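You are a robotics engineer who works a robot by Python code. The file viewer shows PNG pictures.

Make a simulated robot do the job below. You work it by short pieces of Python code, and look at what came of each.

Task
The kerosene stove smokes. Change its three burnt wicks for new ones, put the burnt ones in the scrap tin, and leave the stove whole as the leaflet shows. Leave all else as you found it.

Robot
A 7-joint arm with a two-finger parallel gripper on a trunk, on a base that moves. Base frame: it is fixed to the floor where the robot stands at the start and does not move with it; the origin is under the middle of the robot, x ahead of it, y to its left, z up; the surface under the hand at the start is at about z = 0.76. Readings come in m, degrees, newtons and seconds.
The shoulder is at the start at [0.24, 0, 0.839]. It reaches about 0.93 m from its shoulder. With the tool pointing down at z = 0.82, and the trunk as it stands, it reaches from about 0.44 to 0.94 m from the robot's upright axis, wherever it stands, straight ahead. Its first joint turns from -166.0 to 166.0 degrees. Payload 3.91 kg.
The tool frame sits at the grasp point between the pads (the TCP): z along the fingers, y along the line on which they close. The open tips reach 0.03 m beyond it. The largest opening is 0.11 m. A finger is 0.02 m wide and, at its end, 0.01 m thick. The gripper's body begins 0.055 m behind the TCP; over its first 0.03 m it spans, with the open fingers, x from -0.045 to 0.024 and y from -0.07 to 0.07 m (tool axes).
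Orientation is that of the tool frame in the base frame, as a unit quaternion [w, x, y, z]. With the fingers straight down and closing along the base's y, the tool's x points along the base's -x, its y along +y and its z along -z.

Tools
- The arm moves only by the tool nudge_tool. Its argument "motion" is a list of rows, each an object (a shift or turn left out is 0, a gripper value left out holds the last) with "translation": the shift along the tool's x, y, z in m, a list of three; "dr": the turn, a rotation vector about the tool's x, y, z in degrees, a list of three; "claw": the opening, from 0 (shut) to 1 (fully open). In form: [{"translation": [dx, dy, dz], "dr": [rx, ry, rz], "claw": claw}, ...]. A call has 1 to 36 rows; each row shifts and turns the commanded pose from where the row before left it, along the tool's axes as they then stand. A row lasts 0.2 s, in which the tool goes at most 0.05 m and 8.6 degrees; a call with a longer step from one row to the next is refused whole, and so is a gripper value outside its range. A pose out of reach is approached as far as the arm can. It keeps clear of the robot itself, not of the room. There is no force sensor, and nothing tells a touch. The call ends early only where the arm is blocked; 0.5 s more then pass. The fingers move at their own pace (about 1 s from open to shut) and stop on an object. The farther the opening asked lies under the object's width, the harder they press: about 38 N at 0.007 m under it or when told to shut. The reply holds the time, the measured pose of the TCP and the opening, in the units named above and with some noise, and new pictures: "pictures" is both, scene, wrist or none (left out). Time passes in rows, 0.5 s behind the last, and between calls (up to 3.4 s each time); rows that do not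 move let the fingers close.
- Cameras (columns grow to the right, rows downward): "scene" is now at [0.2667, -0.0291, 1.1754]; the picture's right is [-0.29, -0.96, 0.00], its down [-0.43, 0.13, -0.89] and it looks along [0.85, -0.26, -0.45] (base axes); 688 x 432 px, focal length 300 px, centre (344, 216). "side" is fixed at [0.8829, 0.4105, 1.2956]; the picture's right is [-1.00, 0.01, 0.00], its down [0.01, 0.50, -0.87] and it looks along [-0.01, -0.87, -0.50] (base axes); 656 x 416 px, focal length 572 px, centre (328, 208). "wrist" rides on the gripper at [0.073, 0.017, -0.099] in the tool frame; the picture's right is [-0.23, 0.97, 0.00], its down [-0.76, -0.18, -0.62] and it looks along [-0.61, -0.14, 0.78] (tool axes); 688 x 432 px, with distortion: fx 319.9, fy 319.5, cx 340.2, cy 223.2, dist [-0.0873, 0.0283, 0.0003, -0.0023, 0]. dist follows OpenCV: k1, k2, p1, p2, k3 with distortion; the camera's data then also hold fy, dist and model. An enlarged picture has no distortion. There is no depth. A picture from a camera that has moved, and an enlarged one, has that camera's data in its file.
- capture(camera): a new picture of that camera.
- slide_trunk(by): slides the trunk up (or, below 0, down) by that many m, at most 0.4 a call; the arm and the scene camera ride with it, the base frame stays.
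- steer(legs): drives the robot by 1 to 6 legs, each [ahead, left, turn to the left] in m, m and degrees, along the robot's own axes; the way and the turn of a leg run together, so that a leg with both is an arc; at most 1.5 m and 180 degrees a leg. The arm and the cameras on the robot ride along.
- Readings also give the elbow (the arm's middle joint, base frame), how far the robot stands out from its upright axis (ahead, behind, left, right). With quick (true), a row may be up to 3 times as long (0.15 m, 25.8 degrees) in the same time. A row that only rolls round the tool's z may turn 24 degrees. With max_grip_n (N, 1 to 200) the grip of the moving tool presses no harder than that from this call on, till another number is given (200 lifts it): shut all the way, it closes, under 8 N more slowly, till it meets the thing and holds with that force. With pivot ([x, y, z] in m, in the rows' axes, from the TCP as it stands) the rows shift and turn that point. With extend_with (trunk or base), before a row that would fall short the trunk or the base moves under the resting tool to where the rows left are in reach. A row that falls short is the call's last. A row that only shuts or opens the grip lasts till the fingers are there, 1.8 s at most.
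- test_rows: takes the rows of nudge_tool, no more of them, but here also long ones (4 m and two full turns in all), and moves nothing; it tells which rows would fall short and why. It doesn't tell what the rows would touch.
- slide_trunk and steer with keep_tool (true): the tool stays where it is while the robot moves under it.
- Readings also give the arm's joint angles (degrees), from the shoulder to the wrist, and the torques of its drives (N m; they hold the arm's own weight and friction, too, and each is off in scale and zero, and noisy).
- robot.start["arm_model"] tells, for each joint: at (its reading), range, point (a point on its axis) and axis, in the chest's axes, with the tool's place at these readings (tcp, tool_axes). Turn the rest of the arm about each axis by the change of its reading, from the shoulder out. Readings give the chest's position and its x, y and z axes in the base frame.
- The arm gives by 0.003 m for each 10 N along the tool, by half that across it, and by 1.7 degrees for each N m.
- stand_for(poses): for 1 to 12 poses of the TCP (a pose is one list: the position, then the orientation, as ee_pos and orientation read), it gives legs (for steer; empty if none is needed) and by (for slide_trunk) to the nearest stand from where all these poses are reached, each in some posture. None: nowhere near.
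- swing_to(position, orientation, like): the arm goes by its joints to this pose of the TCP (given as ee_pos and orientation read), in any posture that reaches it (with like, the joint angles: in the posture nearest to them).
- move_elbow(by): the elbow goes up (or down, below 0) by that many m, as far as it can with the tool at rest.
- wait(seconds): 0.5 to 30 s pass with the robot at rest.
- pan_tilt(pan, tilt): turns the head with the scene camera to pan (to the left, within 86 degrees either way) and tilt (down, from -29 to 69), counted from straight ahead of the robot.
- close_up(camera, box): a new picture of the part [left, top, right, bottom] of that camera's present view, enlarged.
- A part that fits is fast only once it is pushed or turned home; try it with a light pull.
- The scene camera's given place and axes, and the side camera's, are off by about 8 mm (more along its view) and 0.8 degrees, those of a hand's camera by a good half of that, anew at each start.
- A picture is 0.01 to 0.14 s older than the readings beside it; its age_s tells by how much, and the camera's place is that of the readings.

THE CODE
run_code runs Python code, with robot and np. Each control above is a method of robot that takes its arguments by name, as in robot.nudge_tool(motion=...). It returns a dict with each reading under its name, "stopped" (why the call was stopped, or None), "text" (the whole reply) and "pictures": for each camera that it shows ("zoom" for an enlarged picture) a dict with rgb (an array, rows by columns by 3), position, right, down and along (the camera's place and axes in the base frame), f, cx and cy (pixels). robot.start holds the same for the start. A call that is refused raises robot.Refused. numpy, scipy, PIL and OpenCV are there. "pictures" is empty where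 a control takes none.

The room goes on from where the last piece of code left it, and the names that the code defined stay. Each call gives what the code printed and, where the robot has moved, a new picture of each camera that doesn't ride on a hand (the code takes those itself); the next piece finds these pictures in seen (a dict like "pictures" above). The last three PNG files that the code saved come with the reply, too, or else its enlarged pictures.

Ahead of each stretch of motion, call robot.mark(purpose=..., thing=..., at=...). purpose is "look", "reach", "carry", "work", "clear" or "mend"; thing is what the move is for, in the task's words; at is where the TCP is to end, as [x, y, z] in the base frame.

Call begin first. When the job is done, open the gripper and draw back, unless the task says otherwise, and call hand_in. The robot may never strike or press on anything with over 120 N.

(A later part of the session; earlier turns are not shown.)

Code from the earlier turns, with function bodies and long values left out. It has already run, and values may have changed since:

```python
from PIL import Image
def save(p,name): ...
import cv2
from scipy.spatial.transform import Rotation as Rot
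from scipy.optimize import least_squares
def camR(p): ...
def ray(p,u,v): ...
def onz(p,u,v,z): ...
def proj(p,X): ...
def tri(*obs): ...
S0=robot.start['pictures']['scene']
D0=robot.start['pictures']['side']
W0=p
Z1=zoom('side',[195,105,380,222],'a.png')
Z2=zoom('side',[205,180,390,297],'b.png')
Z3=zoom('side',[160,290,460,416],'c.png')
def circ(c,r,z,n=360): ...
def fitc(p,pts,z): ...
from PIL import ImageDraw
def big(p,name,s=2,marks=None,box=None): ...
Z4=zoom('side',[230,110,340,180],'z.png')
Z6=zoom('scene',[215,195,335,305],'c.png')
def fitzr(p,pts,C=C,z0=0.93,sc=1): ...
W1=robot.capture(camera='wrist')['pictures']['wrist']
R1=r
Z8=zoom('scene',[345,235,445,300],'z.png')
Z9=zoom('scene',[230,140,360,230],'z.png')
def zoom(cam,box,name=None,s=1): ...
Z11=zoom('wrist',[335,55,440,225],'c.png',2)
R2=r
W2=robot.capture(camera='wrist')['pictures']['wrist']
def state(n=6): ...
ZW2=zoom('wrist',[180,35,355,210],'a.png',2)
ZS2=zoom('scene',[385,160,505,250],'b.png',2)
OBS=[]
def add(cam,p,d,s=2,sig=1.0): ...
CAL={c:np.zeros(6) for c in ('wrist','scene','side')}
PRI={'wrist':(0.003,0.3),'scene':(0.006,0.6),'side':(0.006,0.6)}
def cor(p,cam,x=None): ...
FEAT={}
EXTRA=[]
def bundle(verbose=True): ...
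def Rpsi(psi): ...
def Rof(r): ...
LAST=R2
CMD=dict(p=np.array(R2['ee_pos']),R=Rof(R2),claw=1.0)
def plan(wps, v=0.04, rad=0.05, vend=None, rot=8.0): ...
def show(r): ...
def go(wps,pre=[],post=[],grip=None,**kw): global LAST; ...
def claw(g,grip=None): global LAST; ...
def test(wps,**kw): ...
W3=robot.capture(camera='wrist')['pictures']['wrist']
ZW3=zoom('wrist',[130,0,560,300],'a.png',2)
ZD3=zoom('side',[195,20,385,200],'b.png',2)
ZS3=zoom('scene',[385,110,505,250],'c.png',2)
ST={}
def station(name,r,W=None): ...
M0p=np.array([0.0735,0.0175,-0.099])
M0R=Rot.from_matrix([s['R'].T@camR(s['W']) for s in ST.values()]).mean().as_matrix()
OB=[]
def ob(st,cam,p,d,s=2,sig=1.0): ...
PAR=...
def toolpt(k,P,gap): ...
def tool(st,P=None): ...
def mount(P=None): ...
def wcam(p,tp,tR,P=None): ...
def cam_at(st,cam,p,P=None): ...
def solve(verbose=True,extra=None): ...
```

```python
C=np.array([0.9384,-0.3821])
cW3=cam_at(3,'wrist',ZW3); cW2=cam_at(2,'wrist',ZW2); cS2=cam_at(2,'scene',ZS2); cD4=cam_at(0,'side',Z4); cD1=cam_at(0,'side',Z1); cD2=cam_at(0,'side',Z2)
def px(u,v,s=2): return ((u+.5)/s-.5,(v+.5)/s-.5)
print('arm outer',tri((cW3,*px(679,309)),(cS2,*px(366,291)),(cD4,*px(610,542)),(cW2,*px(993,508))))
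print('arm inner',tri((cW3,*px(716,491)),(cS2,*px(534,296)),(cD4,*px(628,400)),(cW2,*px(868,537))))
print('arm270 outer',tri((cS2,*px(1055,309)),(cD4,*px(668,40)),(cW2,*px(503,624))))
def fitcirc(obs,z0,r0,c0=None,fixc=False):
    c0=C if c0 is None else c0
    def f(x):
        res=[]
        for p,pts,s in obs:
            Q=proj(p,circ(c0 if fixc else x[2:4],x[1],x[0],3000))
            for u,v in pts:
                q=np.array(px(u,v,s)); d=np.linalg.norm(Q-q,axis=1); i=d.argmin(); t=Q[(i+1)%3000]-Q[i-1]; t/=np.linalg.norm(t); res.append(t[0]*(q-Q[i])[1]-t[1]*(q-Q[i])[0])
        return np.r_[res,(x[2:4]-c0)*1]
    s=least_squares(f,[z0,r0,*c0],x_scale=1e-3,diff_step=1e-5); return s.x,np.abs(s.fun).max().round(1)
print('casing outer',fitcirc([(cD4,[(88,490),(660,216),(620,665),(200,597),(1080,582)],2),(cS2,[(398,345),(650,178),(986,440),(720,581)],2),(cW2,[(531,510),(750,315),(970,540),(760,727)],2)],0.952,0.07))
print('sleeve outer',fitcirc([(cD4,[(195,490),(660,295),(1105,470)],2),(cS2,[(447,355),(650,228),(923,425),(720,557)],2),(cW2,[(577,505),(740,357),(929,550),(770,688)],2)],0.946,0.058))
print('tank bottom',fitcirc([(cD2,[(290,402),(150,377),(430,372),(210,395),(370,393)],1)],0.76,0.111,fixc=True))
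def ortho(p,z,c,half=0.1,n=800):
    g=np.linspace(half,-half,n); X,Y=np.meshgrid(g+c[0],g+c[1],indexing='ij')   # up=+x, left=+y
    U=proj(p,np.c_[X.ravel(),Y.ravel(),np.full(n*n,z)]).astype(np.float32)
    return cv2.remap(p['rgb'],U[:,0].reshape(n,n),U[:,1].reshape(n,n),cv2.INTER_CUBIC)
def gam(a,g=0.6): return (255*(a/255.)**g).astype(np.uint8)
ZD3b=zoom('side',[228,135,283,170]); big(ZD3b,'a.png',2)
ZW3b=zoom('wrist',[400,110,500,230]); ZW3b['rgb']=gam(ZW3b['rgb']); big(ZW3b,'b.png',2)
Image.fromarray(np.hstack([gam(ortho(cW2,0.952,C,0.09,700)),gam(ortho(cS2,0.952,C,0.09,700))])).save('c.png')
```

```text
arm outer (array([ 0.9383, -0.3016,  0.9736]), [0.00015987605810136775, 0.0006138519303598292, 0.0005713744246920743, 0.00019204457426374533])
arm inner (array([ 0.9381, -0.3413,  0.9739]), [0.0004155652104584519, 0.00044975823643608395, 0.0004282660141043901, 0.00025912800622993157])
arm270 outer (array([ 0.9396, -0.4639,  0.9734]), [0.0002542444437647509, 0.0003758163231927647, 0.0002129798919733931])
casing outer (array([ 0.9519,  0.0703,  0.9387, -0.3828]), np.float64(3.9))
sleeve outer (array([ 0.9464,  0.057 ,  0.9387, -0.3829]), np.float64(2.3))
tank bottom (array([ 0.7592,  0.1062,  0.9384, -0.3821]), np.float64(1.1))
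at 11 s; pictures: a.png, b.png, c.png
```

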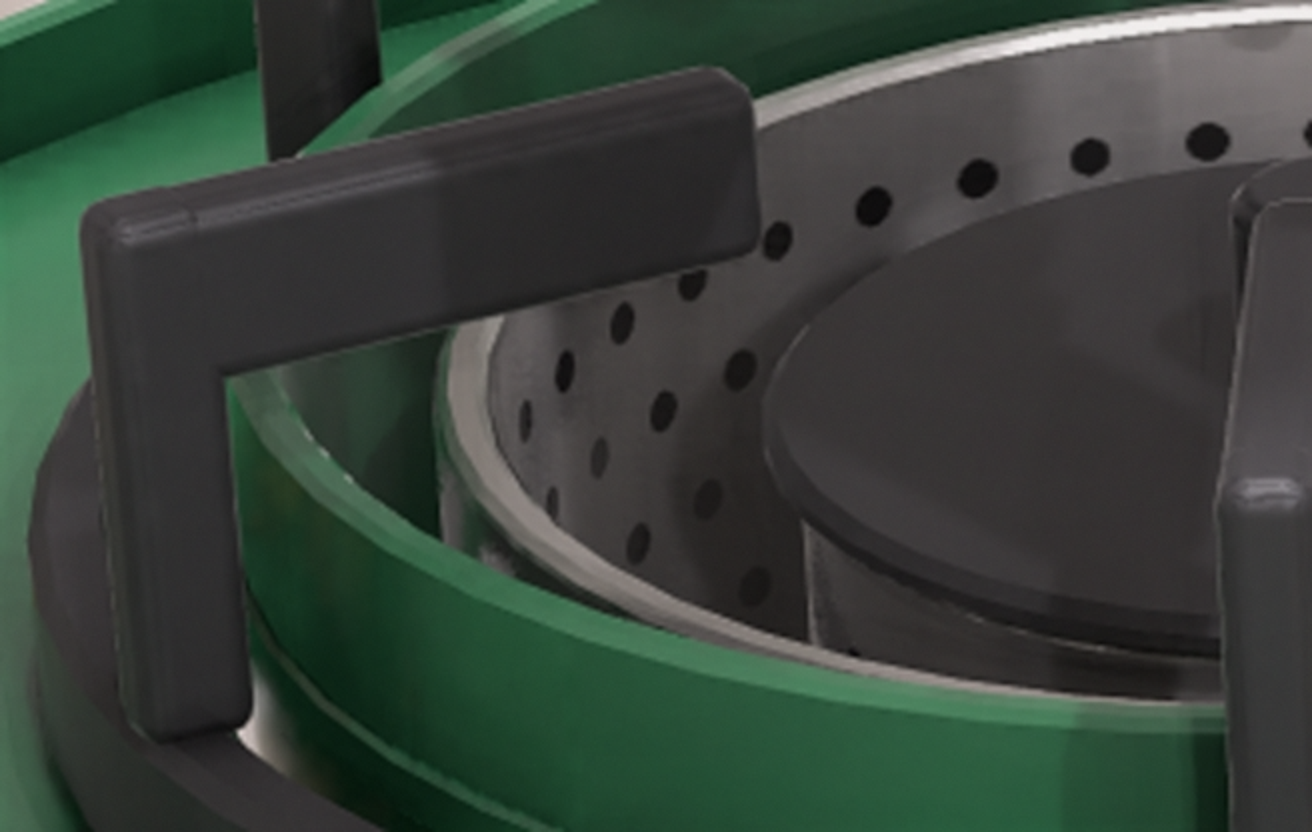

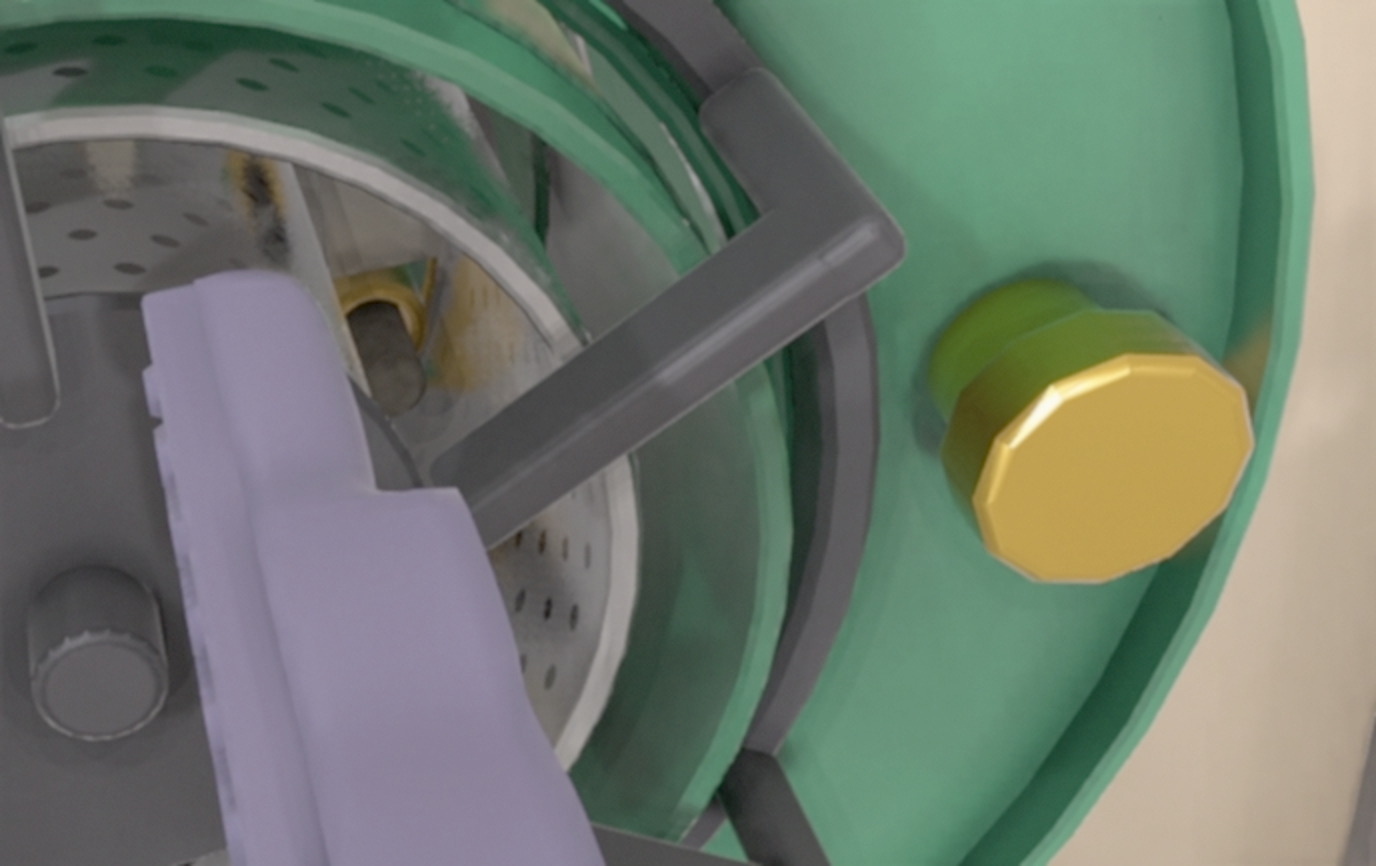

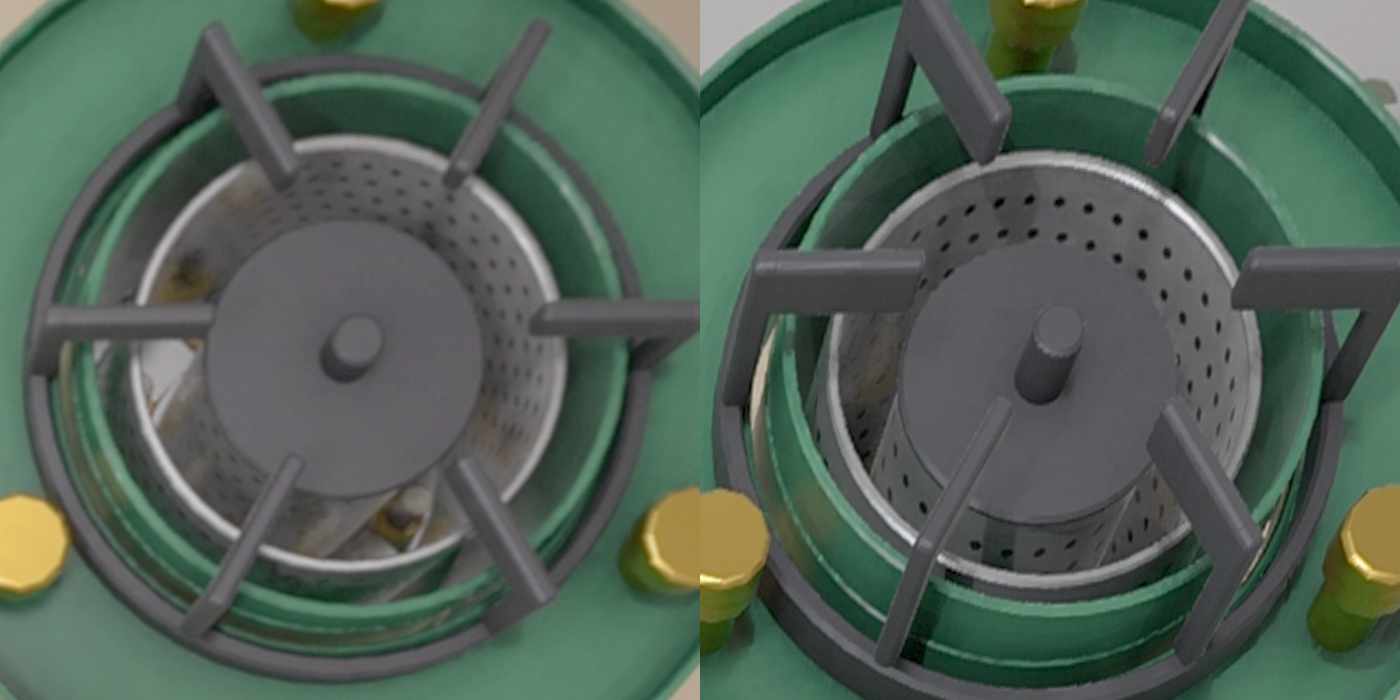

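```python
cS0=cam_at(0,'scene',S0); cD0=cam_at(0,'side',D0); cW1=cam_at(1,'wrist',W1); cZ11=cam_at(1,'wrist',Z11); cZ6=cam_at(0,'scene',Z6); cZ3=cam_at(0,'side',Z3); cWW2=cam_at(2,'wrist',W2)
print('leaflet TL',tri((cS0,292,171),(cZ11,*px(502,346)))); print('leaflet base corner',tri((cD0,411,391),(cZ11,*px(506,199))), onz(cD0,570,389,0.762))
print('table corners',onz(cS0,174,422,0.76),onz(cS0,212,217,0.76),onz(cWW2,*px(1083,314),0.76),onz(cWW2,*px(700,394),0.76))
print('block',tri((cZ6,223,354),(cZ11,*px(794,99))),tri((cZ6,395,322),(cZ11,*px(564,165))),tri((cZ6,218,181),(cZ11,*px(844,522))),tri((cZ6,358,161),(cZ11,*px(647,567))))
print('tin',tri((cZ11,*px(518,806)),(cZ3,62,263)),tri((cZ11,*px(484,692)),(cZ3,187,262)))
print([onz(cZ11,*px(*uv),0.79) for uv in [(484,692),(518,806),(830,745),(818,620)]])
print('trivet ring',fitcirc([(cD1,[(122,180),(513,172),(310,263),(180,237)],1),(cS2,[(333,400),(1024,470),(720,660),(420,240)],2),(cW3,[(760,233),(1047,500),(500,385)],2)],0.936,0.083))
print('trivet ring bottom',fitcirc([(cD1,[(310,281),(180,256)],1),(cS2,[(720,686),(560,645)],2)],0.928,0.083,fixc=True))
def grid(a,c,half,step=0.05):
    im=Image.fromarray(a); d=ImageDraw.Draw(im); n=a.shape[0]
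    for x in np.arange(np.ceil((c[0]-half)/step)*step,c[0]+half,step):
        v=(c[0]+half-x)/(2*half)*(n-1); d.line([0,v,n,v],fill=(0,0,255)); d.text((2,v),'%.3f'%x,fill=(255,0,0))
    for y in np.arange(np.ceil((c[1]-half)/step)*step,c[1]+half,step):
        u=(c[1]+half-y)/(2*half)*(n-1); d.line([u,0,u,n],fill=(0,0,255)); d.text((u,2),'%.3f'%y,fill=(255,0,0))
    return im
grid(ortho(cW1,0.76,(0.87,-0.2),0.36,900),(0.87,-0.2),0.36).save('a.png')
```

```text
leaflet TL (array([ 0.734 , -0.0792,  1.0279]), [0.0004322970761985314, 0.000432297076198584])
leaflet base corner (array([ 0.7781, -0.0804,  0.7614]), [0.001451386948352104, 0.0014513869483520525]) [ 0.5877 -0.0802  0.762 ]
table corners [0.5512 0.1235 0.76  ] [1.1833 0.1346 0.76  ] [1.1843 0.1358 0.76  ] [ 1.1927 -0.3215  0.76  ]
block (array([0.754 , 0.0286, 0.8052]), [0.00031715801682690993, 0.0003171580168269152]) (array([ 0.758 , -0.055 ,  0.8026]), [0.0003800128911197637, 0.00038001289111979486]) (array([0.9243, 0.0331, 0.8051]), [0.0002669222996606899, 0.0002669222996607219]) (array([ 0.9277, -0.051 ,  0.8028]), [0.0005314467110074836, 0.0005314467110074696])
tin (array([ 1.0519, -0.1323,  0.7901]), [0.0011660499860411187, 0.0011660499860410168]) (array([ 0.982 , -0.1339,  0.7894]), [0.000411803295201596, 0.0004118032952016569])
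[array([ 0.982, -0.134,  0.79 ]), array([ 1.0506, -0.1318,  0.79  ]), array([1.0488, 0.0205, 0.79  ]), array([0.9788, 0.0207, 0.79  ])]
trivet ring (array([ 0.939 ,  0.0822,  0.9388, -0.3827]), np.float64(6.1))
trivet ring bottom (array([ 0.9307,  0.081 ,  0.9384, -0.3821]), np.float64(2.6))
at 11 s; pictures: a.png
```

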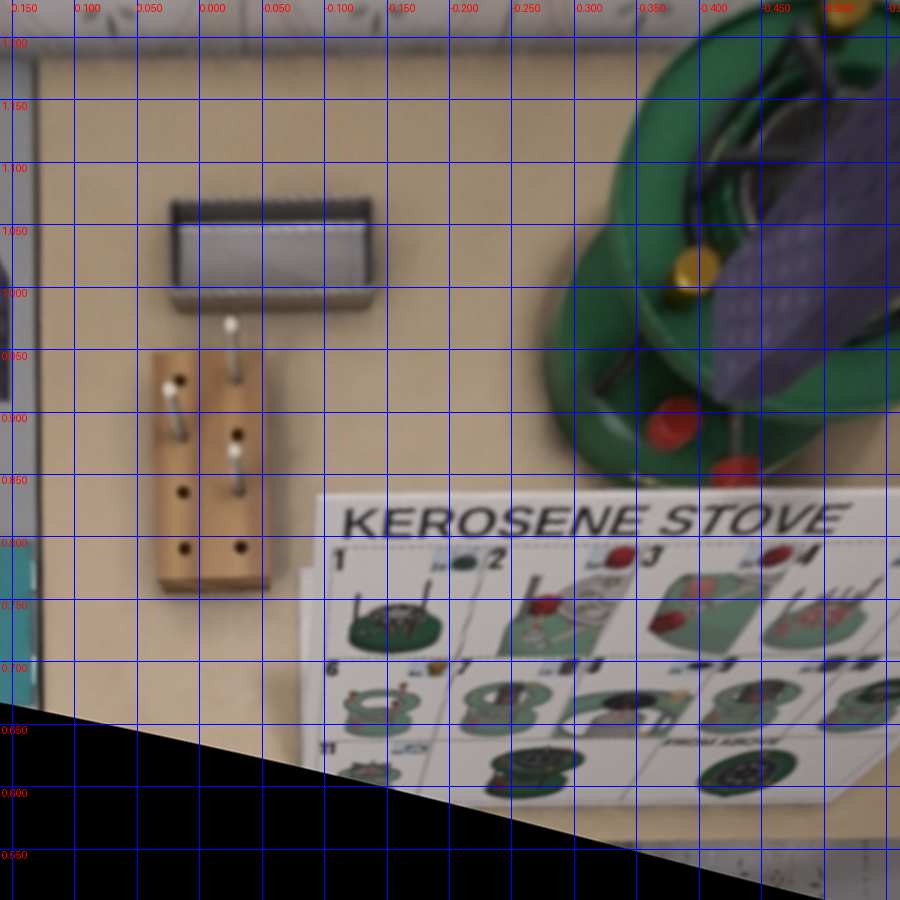

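```python
tp,tR=tool(3); CMD['p']=tp; CMD['R']=Rpsi(-89.7)
go([([0.9382,-0.331,1.015],-90.3,None),([0.9382,-0.331,0.987],None,None)],v=0.03,rad=0.01)
G_triv=dict(p=np.array(LAST['ee_pos']))
claw(0.0)
Wt0=robot.capture(camera='wrist')['pictures']['wrist']
robot.mark(purpose='carry',thing='pan support, to the free table in front of the wick block',at=[0.652,0.077,0.818])
go([([0.9382,-0.331,1.045],None,None)],v=0.025)
Wt1=robot.capture(camera='wrist')['pictures']['wrist']
Image.fromarray(np.vstack([Wt0['rgb'],Wt1['rgb']])).save('a.png')
Zt=zoom('side',[195,60,385,200],'b.png',2)
```

```text
t 12.1 pos [0.9404, -0.3314, 0.9877] err mm [ 2.2 -0.4  0.7] rot err [-0.08  0.08 -0.35] gap 0.0269 stopped None
   q [61.2, 102.8, -94.9, 91.5, -77.2, 84.9, -60.4] tq [0.78, 20.61, 9.48, -2.22, -0.02, 0.02, -0.04] elbow [0.6095, -0.4748, 1.2149] chest z 1.139
t 13.0 pos [0.9403, -0.3314, 0.9877] err mm [ 2.1 -0.4  0.7] rot err [ 0.    0.   -0.35] gap 0.0056 stopped None
   q [61.2, 102.9, -94.9, 91.6, -77.2, 84.9, -60.4] tq [0.4, 20.6, 9.61, -2.52, -0.03, 0.04, 0.02] elbow [0.6095, -0.4748, 1.2149] chest z 1.139
t 14.2 pos [0.9387, -0.3293, 1.0446] err mm [ 0.5  1.7 -0.4] rot err [ 0.41  0.08 -0.35] gap 0.0056 stopped None
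   q [61.4, 106.8, -90.6, 89.7, -72.9, 89.4, -61.4] tq [-0.06, 22.52, 11.1, -3.34, -0.08, 0.24, -0.04] elbow [0.6059, -0.4662, 1.2415] chest z 1.139
at 14 s; pictures: scene, side, a.png, b.png
```

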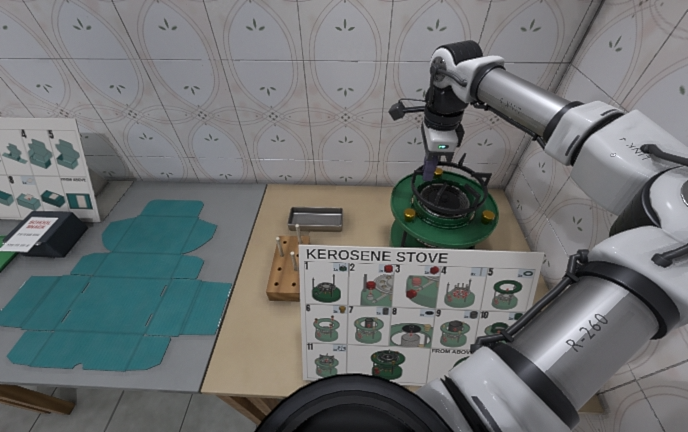

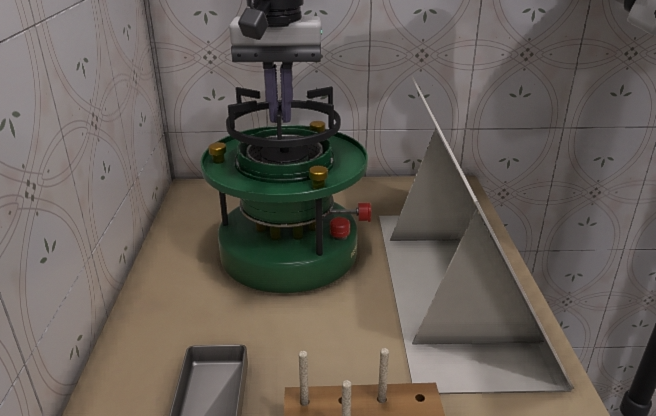

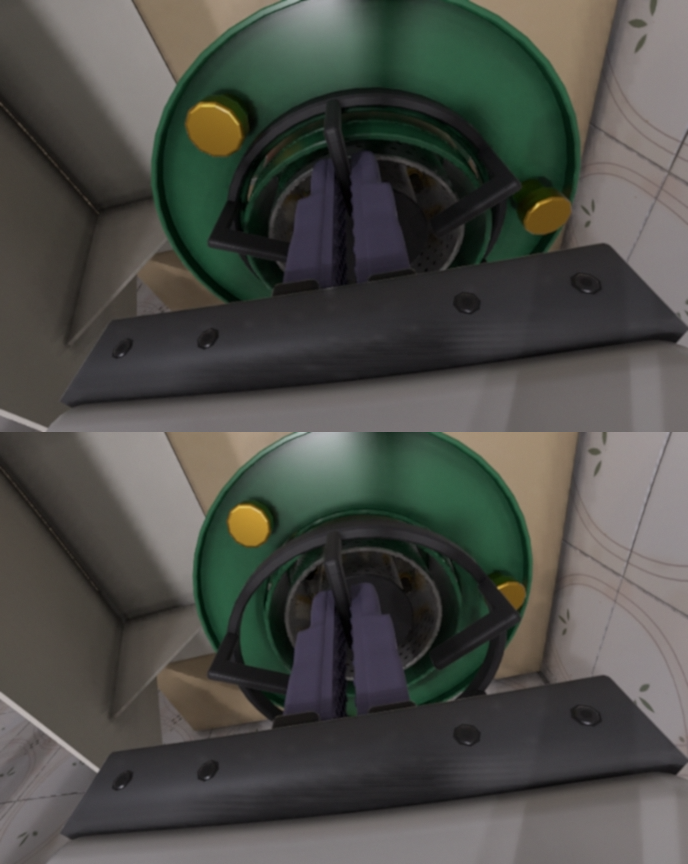

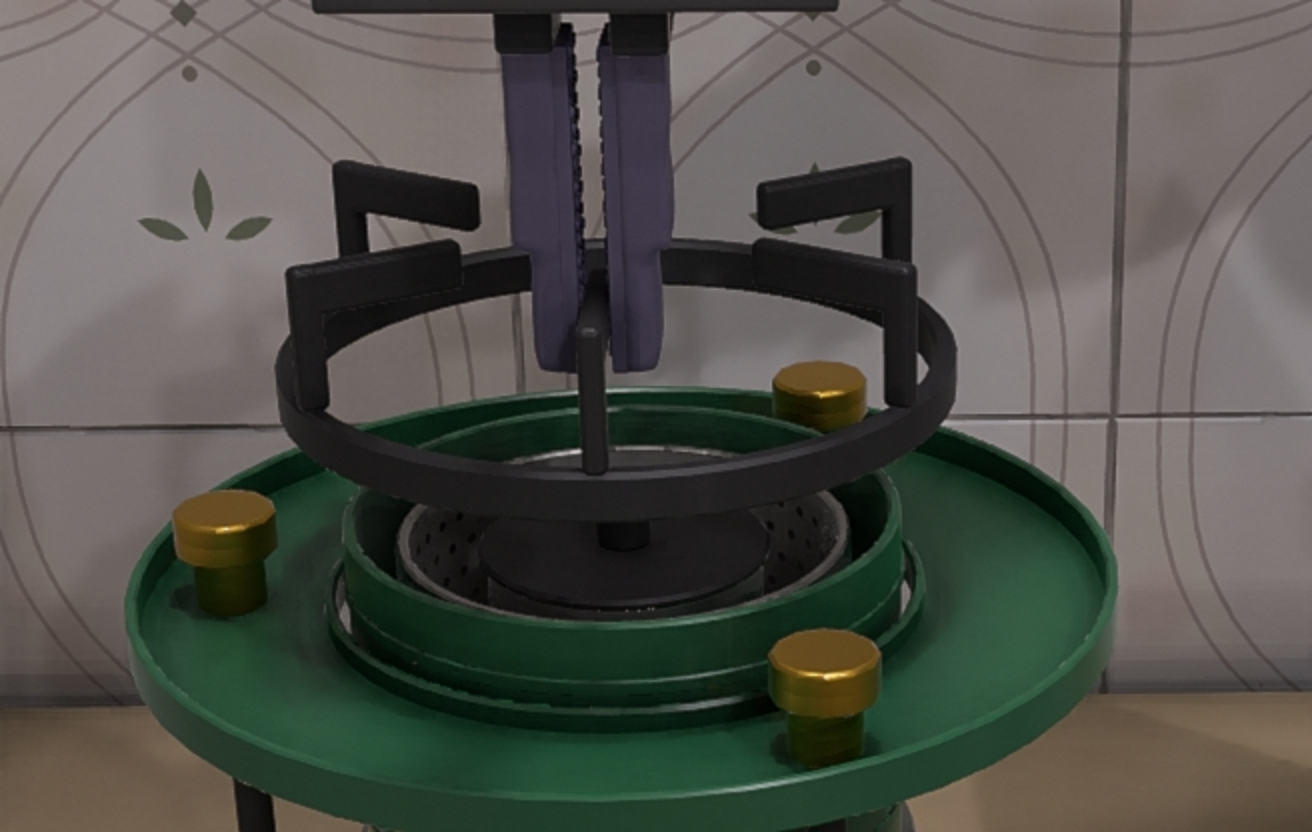

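```python
CMD['p']=CMD['p']+[0.0012,0.0010,-0.0001]; CMD['R']=Rpsi(-90.62)
AM=robot.start['arm_model']; AP=np.array(AM['point']); AA=np.array(AM['axis']); AA/=np.linalg.norm(AA,axis=1)[:,None]; Q0=np.array(AM['at']); RNG=np.array(AM['range'])
CH=np.array([0.3106,-0.1829,1.139]); CHR=Rot.from_euler('z',0.185,degrees=True).as_matrix()
def fk(q):
    R=np.eye(3);t=np.zeros(3);pts=[];ax=[]
    for i in range(7):
        pts.append(R@AP[i]+t); ax.append(R@AA[i])
        Ri=Rot.from_rotvec(AA[i]*np.radians(q[i]-Q0[i])).as_matrix(); t=R@(AP[i]-Ri@AP[i])+t; R=R@Ri
    p=R@np.array(AM['tcp'])+t; Rt=R@np.array(AM['tool_axes']).T
    return CH+CHR@p,CHR@Rt,CH+np.array(pts)@CHR.T,np.array(ax)@CHR.T
def ikpath(q,p1,R1,n=40):
    q=np.array(q,float); p0,R0,_,_=fk(q); rv=Rot.from_matrix(R1@R0.T).as_rotvec()
    for s in np.linspace(0,1,n+1)[1:]:
        pt=p0+s*(np.array(p1)-p0); Rt=Rot.from_rotvec(rv*s).as_matrix()@R0
        for _ in range(3):
            p,R,P,A=fk(q); J=np.vstack([np.cross(A,p-P).T,A.T]); e=np.r_[pt-p,Rot.from_matrix(Rt@R.T).as_rotvec()]
            dq=np.degrees(np.linalg.pinv(J)@e); bad=(q+dq>RNG[:,1])|(q+dq<RNG[:,0])
            if bad.any(): J[:,bad]=0; dq=np.degrees(np.linalg.pinv(J)@e)
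            q=q+dq
    return q
def clear(q):
    _,_,P,_=fk(q); E=np.c_[np.full(50,0.734),np.linspace(-0.51,-0.079,50),np.full(50,1.028)]
    A=np.vstack([np.linspace(P[1],P[3],30),np.linspace(P[3],P[5],30)])
    return np.linalg.norm(A[:,None]-E[None],axis=2).min().round(3),P[3]
q=ikpath([63.8,122.6,-62.1,86.6,-55.3,115.2,-140.9],[0.936,-0.322,1.10],Rpsi(-90)); q=ikpath(q,[0.936,-0.322,1.045],Rpsi(-90)); print(q,clear(q))
qn=np.array(LAST['joint angles']); print(qn,fk(qn)[0],clear(qn))
for tgt in ([0.652,0.077,0.818],[0.934,-0.155,0.865],[1.0,-0.21,0.855],[0.89,-0.382,0.89]):
    q=ikpath(qn,[0.938,-0.331,1.115],Rpsi(-90)); q=ikpath(q,[tgt[0],tgt[1],1.115],Rpsi(-90)); q=ikpath(q,tgt,Rpsi(-90)); print(tgt,q.round(0),clear(q))
```

```text
[ 61.2779 113.9809 -97.4604  91.0497 -65.9569  82.7593 -63.1763] (np.float64(0.24), array([ 0.6011, -0.4553,  1.2811]))
[ 61.4 106.8 -90.6  89.7 -72.9  89.4 -61.4] [ 0.9404 -0.3255  1.0448] (np.float64(0.217), array([ 0.6075, -0.4677,  1.2427]))
[0.652, 0.077, 0.818] [  10.  105. -119.  129.  -97.   59.   28.] (np.float64(0.09), array([ 0.7636, -0.2097,  1.213 ]))
[0.934, -0.155, 0.865] [  44.   97. -106.   97.  -85.   73.  -38.] (np.float64(0.117), array([ 0.6937, -0.4053,  1.1722]))
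[1.0, -0.21, 0.855] [  42.   93. -105.   80.  -85.   75.  -52.] (np.float64(0.106), array([ 0.7024, -0.3962,  1.1473]))
[0.89, -0.382, 0.89] [  71.   96. -101.   99.  -86.   78.  -63.] (np.float64(0.099), array([ 0.5599, -0.5108,  1.1679]))
at 14 s; pictures: none, as the robot has not moved
```

```python
r=robot.move_elbow(by=0.08); show(r)
go([([0.9382,-0.331,1.12],-90,None),([0.652,0.080,1.12],None,None),([0.652,0.080,0.95],None,None)],v=0.045,rad=[0.045,0.06])
print(clear(LAST['joint angles']))
q=ikpath(LAST['joint angles'],[0.652,0.078,0.818],Rpsi(-90)); print(q,clear(q))
W4=robot.capture(camera='wrist')['pictures']['wrist']; big(W4,'a.png',2)
```

```text
t 15.3 pos [0.9385, -0.3291, 1.0438] err mm [-0.9  0.9 -1.1] rot err [ 0.24  0.08 -0.03] gap 0.0056 stopped None
   q [58.8, 121.6, -106.9, 89.7, -57.0, 75.8, -67.7] tq [0.23, 21.54, 8.89, -6.61, -0.12, 0.1, -0.03] elbow [0.6001, -0.432, 1.3179] chest z 1.1391
t 19.1 pos [0.652, 0.079, 0.9497] err mm [ 0.  -1.  -0.3] rot err [-0.08  0.08 -0.  ] gap 0.0056 stopped None
   q [18.7, 99.9, -91.5, 132.1, -83.6, 82.2, 22.7] tq [0.39, 15.33, 8.98, -1.05, 0.02, 0.16, 0.02] elbow [0.7575, -0.2654, 1.1978] chest z 1.1377
(np.float64(0.152), array([ 0.7583, -0.2618,  1.1999]))
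[  15.8758   90.4839 -110.3542  129.0039 -102.7592   73.9965   25.0224] (np.float64(0.054), array([ 0.7662, -0.2481,  1.1297]))
at 19 s; pictures: scene, side, a.png
```

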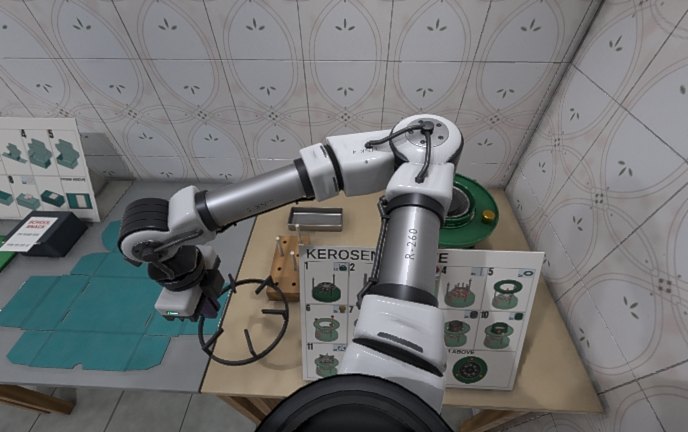

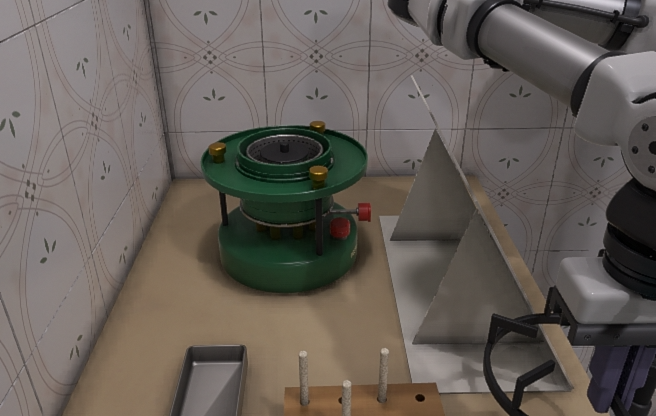

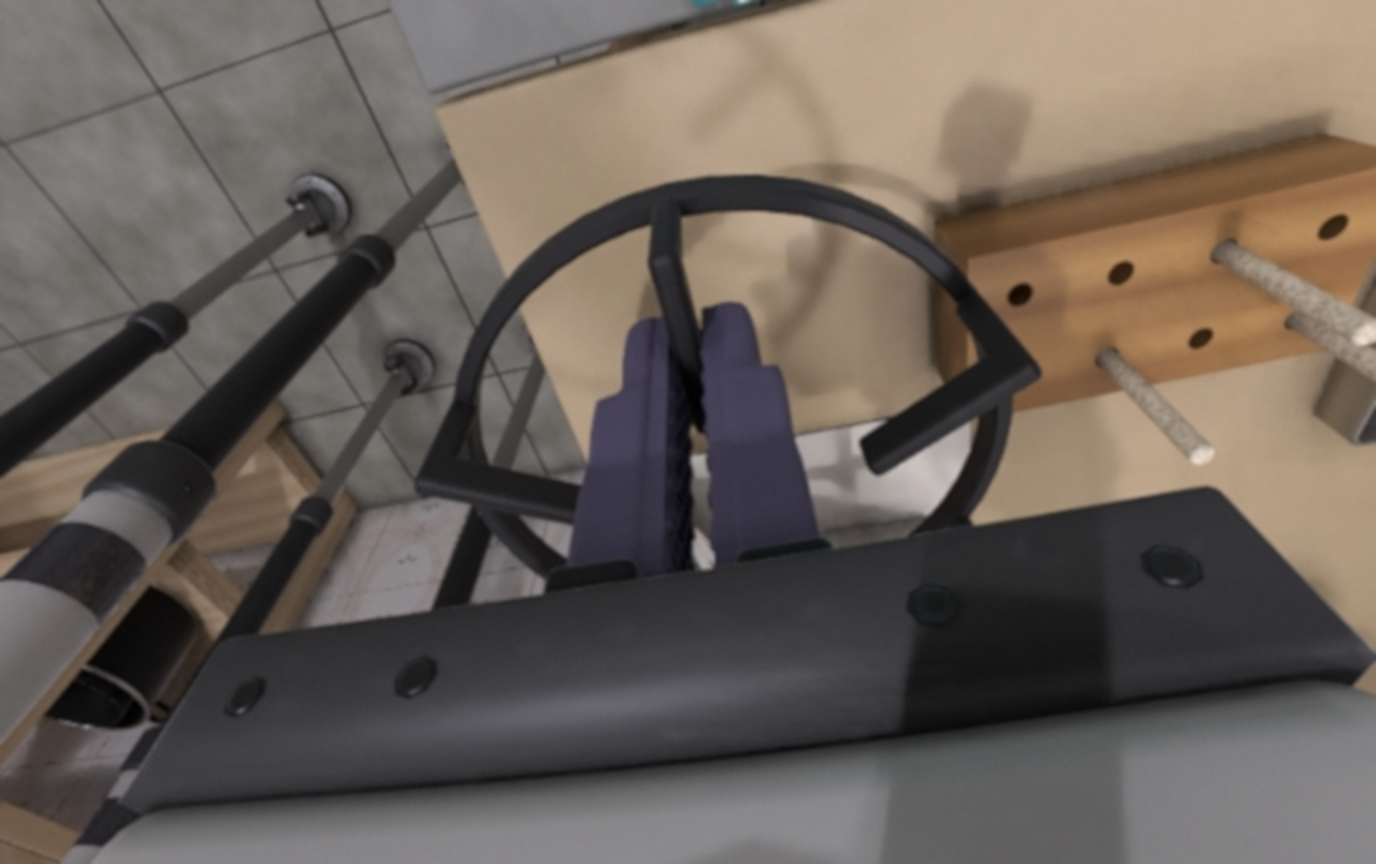

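```python
station(4,LAST,W4)
ZW4=zoom('wrist',[455,60,688,250])
r=robot.move_elbow(by=0.14); show(r); print(clear(r['joint angles']))
go([([0.652,0.079,0.845],None,None)],v=0.045)
print(clear(LAST['joint angles']))
W5=robot.capture(camera='wrist')['pictures']['wrist']; big(W5,'a.png',2); big(ZW4,'b.png',2)
```

```text
t 20.4 pos [0.653, 0.0788, 0.9509] err mm [ 1.  -1.2  0.9] rot err [ 0.08  0.08 -0.  ] gap 0.0056 stopped None
   q [15.9, 122.0, -102.4, 132.0, -71.8, 60.6, 17.6] tq [0.19, 14.02, 7.53, -3.86, 0.07, 0.28, 0.02] elbow [0.7165, -0.2315, 1.3212] chest z 1.1374
(np.float64(0.2), array([ 0.7177, -0.2332,  1.3233]))
t 21.7 pos [0.6511, 0.0774, 0.8449] err mm [-0.9 -1.6 -0.1] rot err [-0.08  0.08 -0.  ] gap 0.0056 stopped None
   q [12.4, 103.2, -112.7, 130.4, -94.4, 64.3, 26.3] tq [-0.29, 16.01, 8.3, 0.17, 0.08, 0.13, -0.02] elbow [0.7633, -0.2286, 1.2067] chest z 1.1397
(np.float64(0.1), array([ 0.7631, -0.2256,  1.2079]))
at 22 s; pictures: scene, side, a.png, b.png
```

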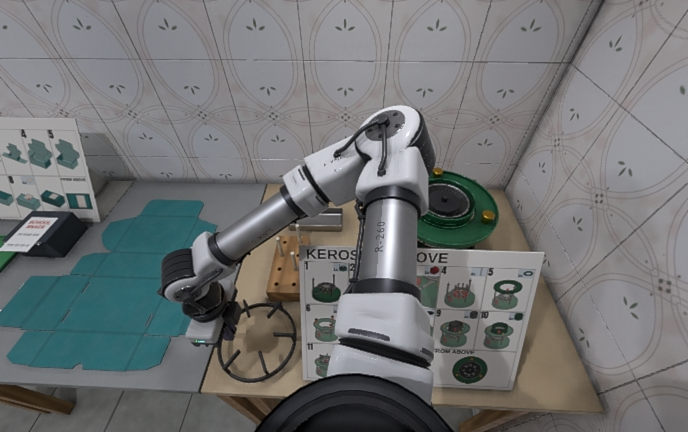

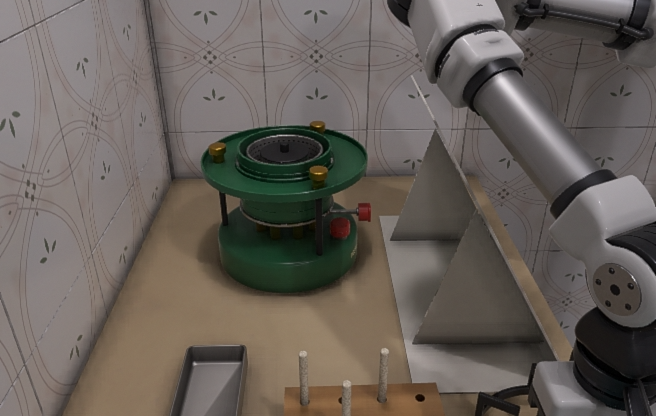

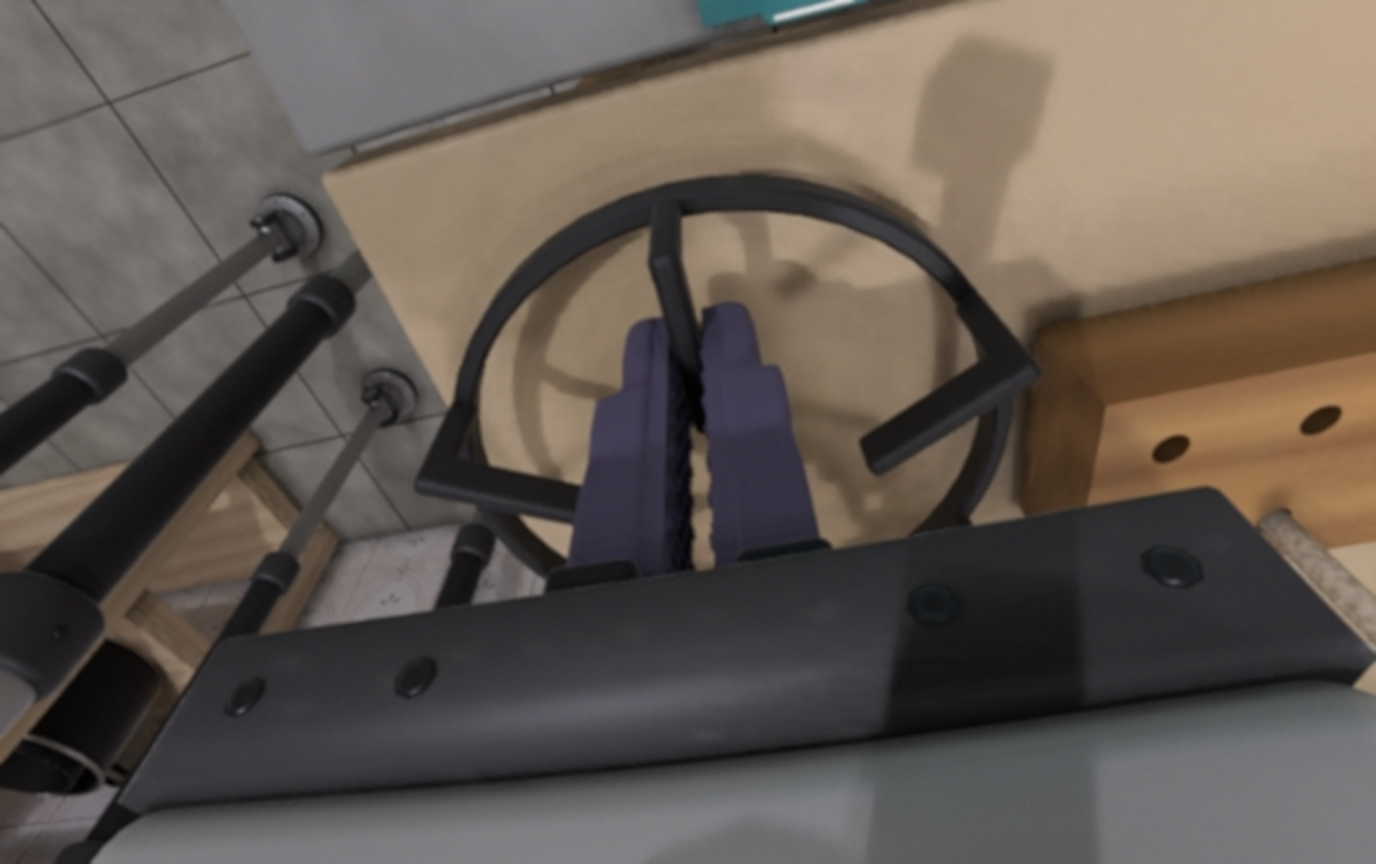

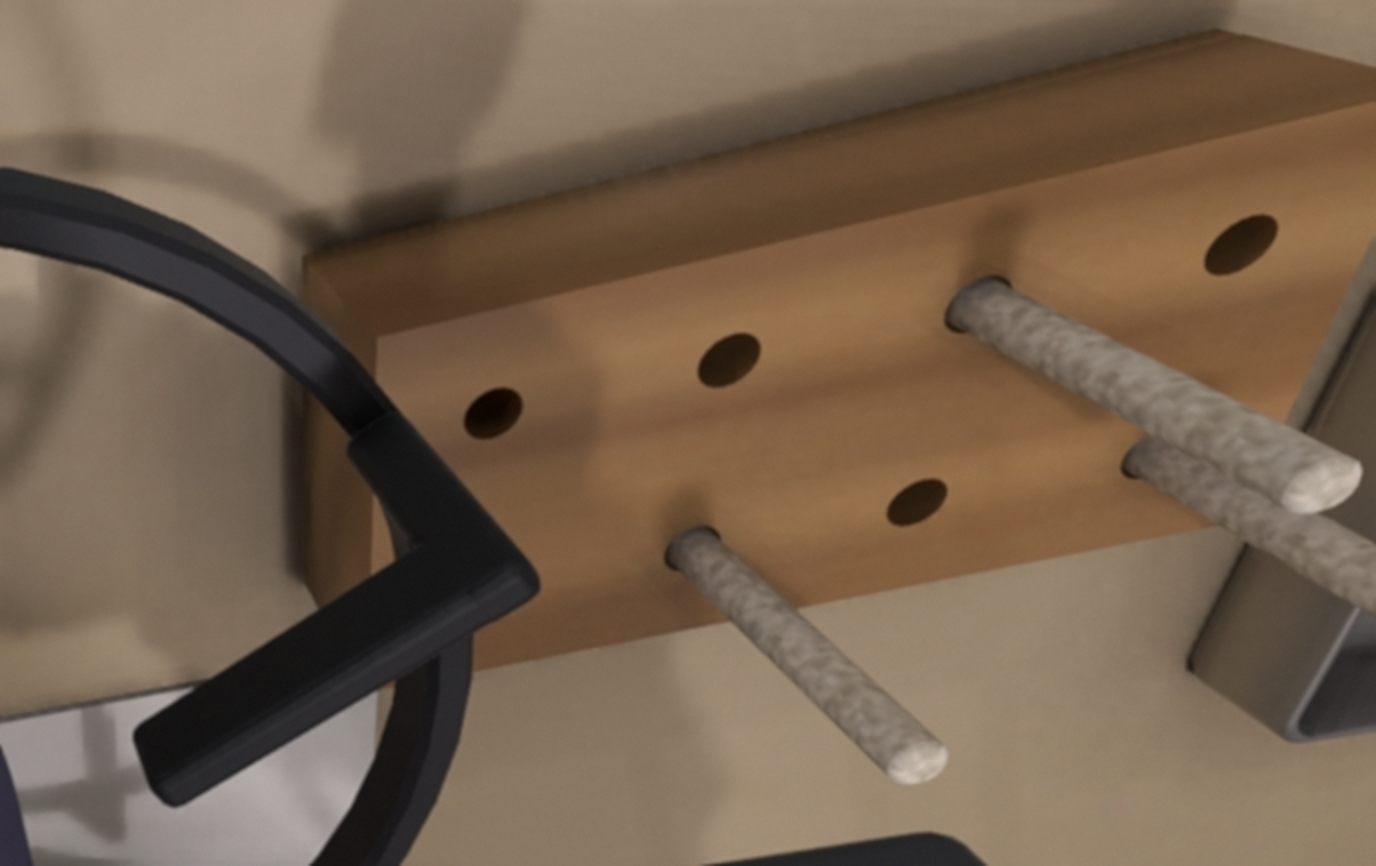

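```python
station(5,LAST,W5)
c4=cam_at(4,'wrist',W4); c5=cam_at(5,'wrist',W5); cz4=cam_at(4,'wrist',ZW4)
print('table corner',tri((c4,*px(440,105)),(c5,*px(324,175)),(cS0,174,422)))
print('block foot',tri((cz4,*px(305,257)),(c5,*px(1043,327)),(cZ6,237,421),(cZ11,*px(776,72))))
go([([0.652,0.079,0.8172],None,None)],v=0.018)
print(clear(LAST['joint angles']))
W6=robot.capture(camera='wrist')['pictures']['wrist']; big(W6,'a.png',2)
```

```text
table corner (array([0.5546, 0.1255, 0.7553]), [0.0011497766441682482, 0.0010801095666579808, 0.00031356435013536976])
block foot (array([0.757 , 0.0294, 0.7597]), [0.0002523777036153741, 0.001500935874736267, 0.0005424238204937929, 0.0016201625957675385])
t 22.6 pos [0.6503, 0.0773, 0.8184] err mm [-1.7 -1.7  1.2] rot err [ 0.  0. -0.] gap 0.0056 stopped None
   q [11.0, 100.7, -116.2, 129.1, -98.3, 63.0, 27.5] tq [-0.23, 16.0, 7.4, 0.64, 0.22, 0.28, -0.04] elbow [0.7677, -0.2219, 1.1908] chest z 1.1397
(np.float64(0.081), array([ 0.7669, -0.2184,  1.1905]))
at 23 s; pictures: scene, side, a.png
```

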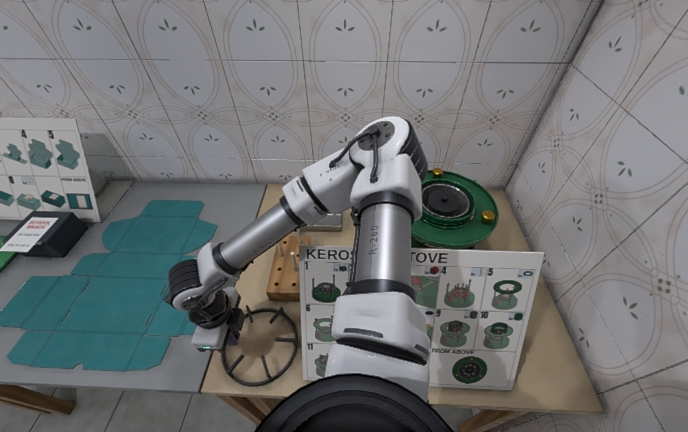

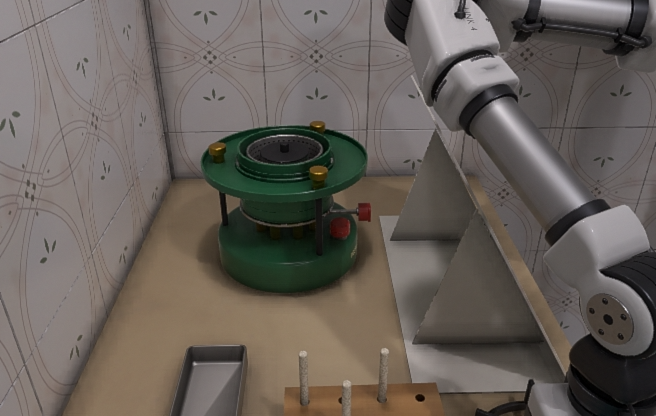

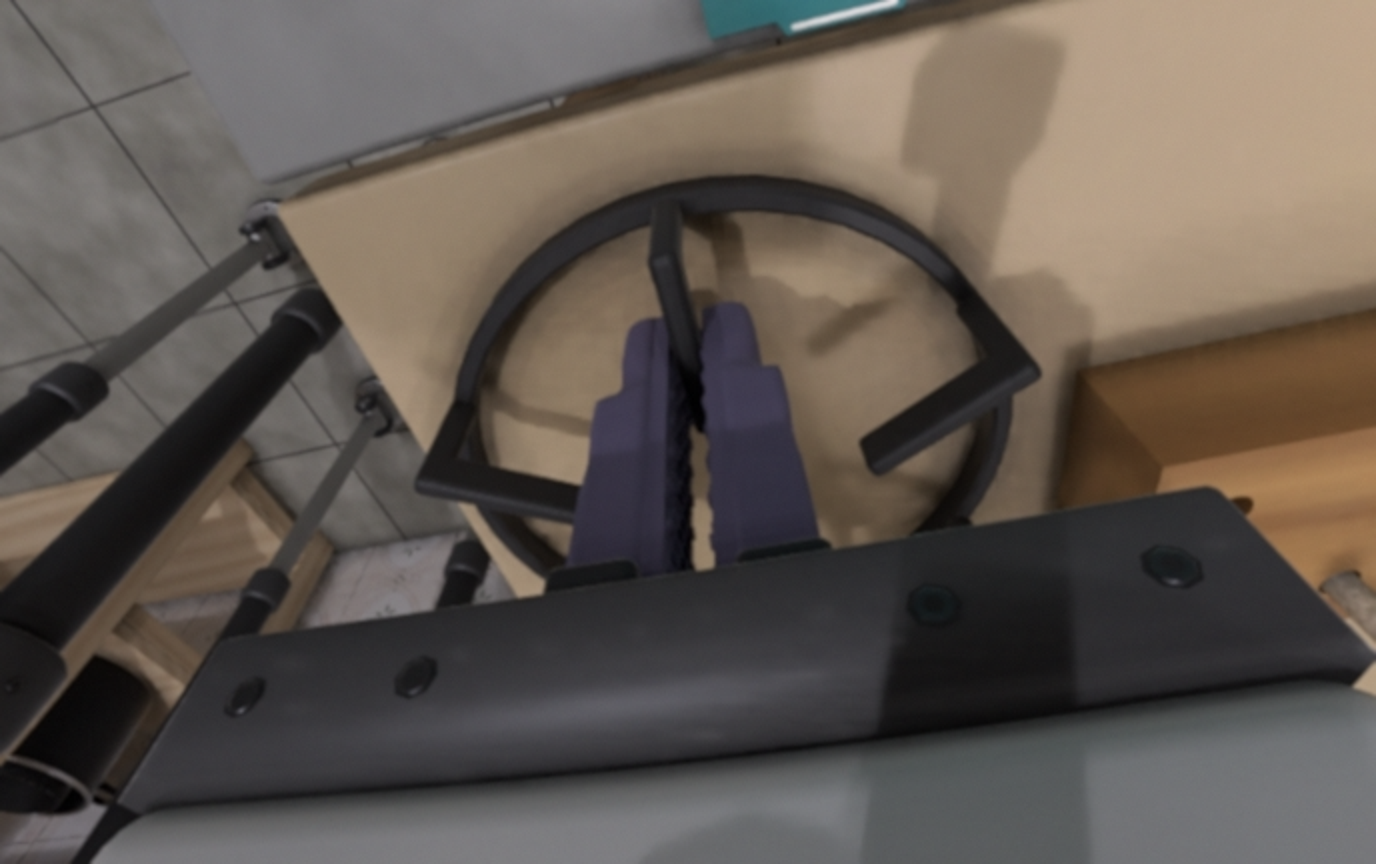

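```python
station(6,LAST,W6)
ob(4,'wrist',W4,dict(tc=(440,105))); ob(5,'wrist',W5,dict(tc=(324,175),bf=(1043,327),h1=(1171,449),h2=(1321,420))); ob(6,'wrist',W6,dict(tc=(279,205),bf=(1084,372)))
ob(4,'wrist',ZW4,dict(bf=(305,257),h1=(493,413),h2=(729,360),h4=(1241,244),h7=(917,502),wA=(917,762),wB=(1322,486)))
ob(1,'wrist',Z11,dict(bf=(776,72),h1=(744,180),h2=(759,291),h4=(786,487),h7=(669,419)))
ob(0,'scene',Z6,dict(bf=(237,421),h1=(265,318),h2=(261,272)),s=1)
solve()
Zs=zoom('scene',[195,290,315,400],'a.png',2)
```

```text
wrist [-0.1 -3.8  1.  -3.2 -0.8  2. ] [0.4 0.2 0.6]
scene [  1.1  -1.8  -2.8   6.2 -10.1   5.1] [1.2 1.2 1.2]
side [-2.6 -0.4  5.6  1.1  0.8  7.9] [1.9 2.4 1.6]
scr [ 24.  -63.7  25.   45.6] [0.4 0.6 0.1]
fin [ 9.9  0.8 30. ] [0.2 0.1 0.5]
N0 [1038.1 -381.4  954.4] [0.7 0.7 0.8]
N120 [ 888.4 -296.3  954.3] [0.5 0.5 0.8]
N240 [ 889.4 -469.   954.3] [0.7 0.8 0.9]
K [ 938.4 -382.1  956.8] [0.6 0.7 0.9]
wA [822.2 -32.2 873.8] [0.7 0.8 0.9]
wB [863.2  10.9 874.1] [0.8 0.8 1. ]
wC [906.  -30.  874.2] [0.8 0.9 1.1]
('T', 0) [ 0.  0.  0. -0.  0. -0.] [0.5 0.5 0.5]
('T', 1) [ 0.1  0.2  0.1  0.4 -0.9 -0.1] [0.5 0.5 0.5]
('T', 2) [-0.1  0.1 -0.1  0.9  0.6 -0.4] [0.5 0.5 0.5]
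('T', 3) [ 0.2 -0.   0.1 -0.1  0.9  0.4] [0.5 0.4 0.5]
('T', 4) [ 0.1 -0.1  0.1  0.1 -0.6 -0.6] [0.4 0.4 0.4]
('T', 5) [-0.1 -0.1 -0.  -0.3  0.  -0.3] [0.4 0.4 0.4]
('T', 6) [-0.3 -0.1 -0.1  0.1  0.4  0. ] [0.4 0.4 0.5]
tc [560.  126.8 766. ] [2.4 0.8 4. ]
bf [757.   29.7 761.2] [0.6 0.7 1.2]
h1 [778.8   9.1 804.8] [0.6 0.8 1.1]
h2 [820.9  10.1 804.7] [0.8 0.8 1.1]
h4 [905.3  12.2 804.3] [1.3 1.  1.6]
h7 [864.4 -31.1 804.3] [1.1 1.1 1.5]
rms 0.43 []
at 23 s; pictures: a.png
```

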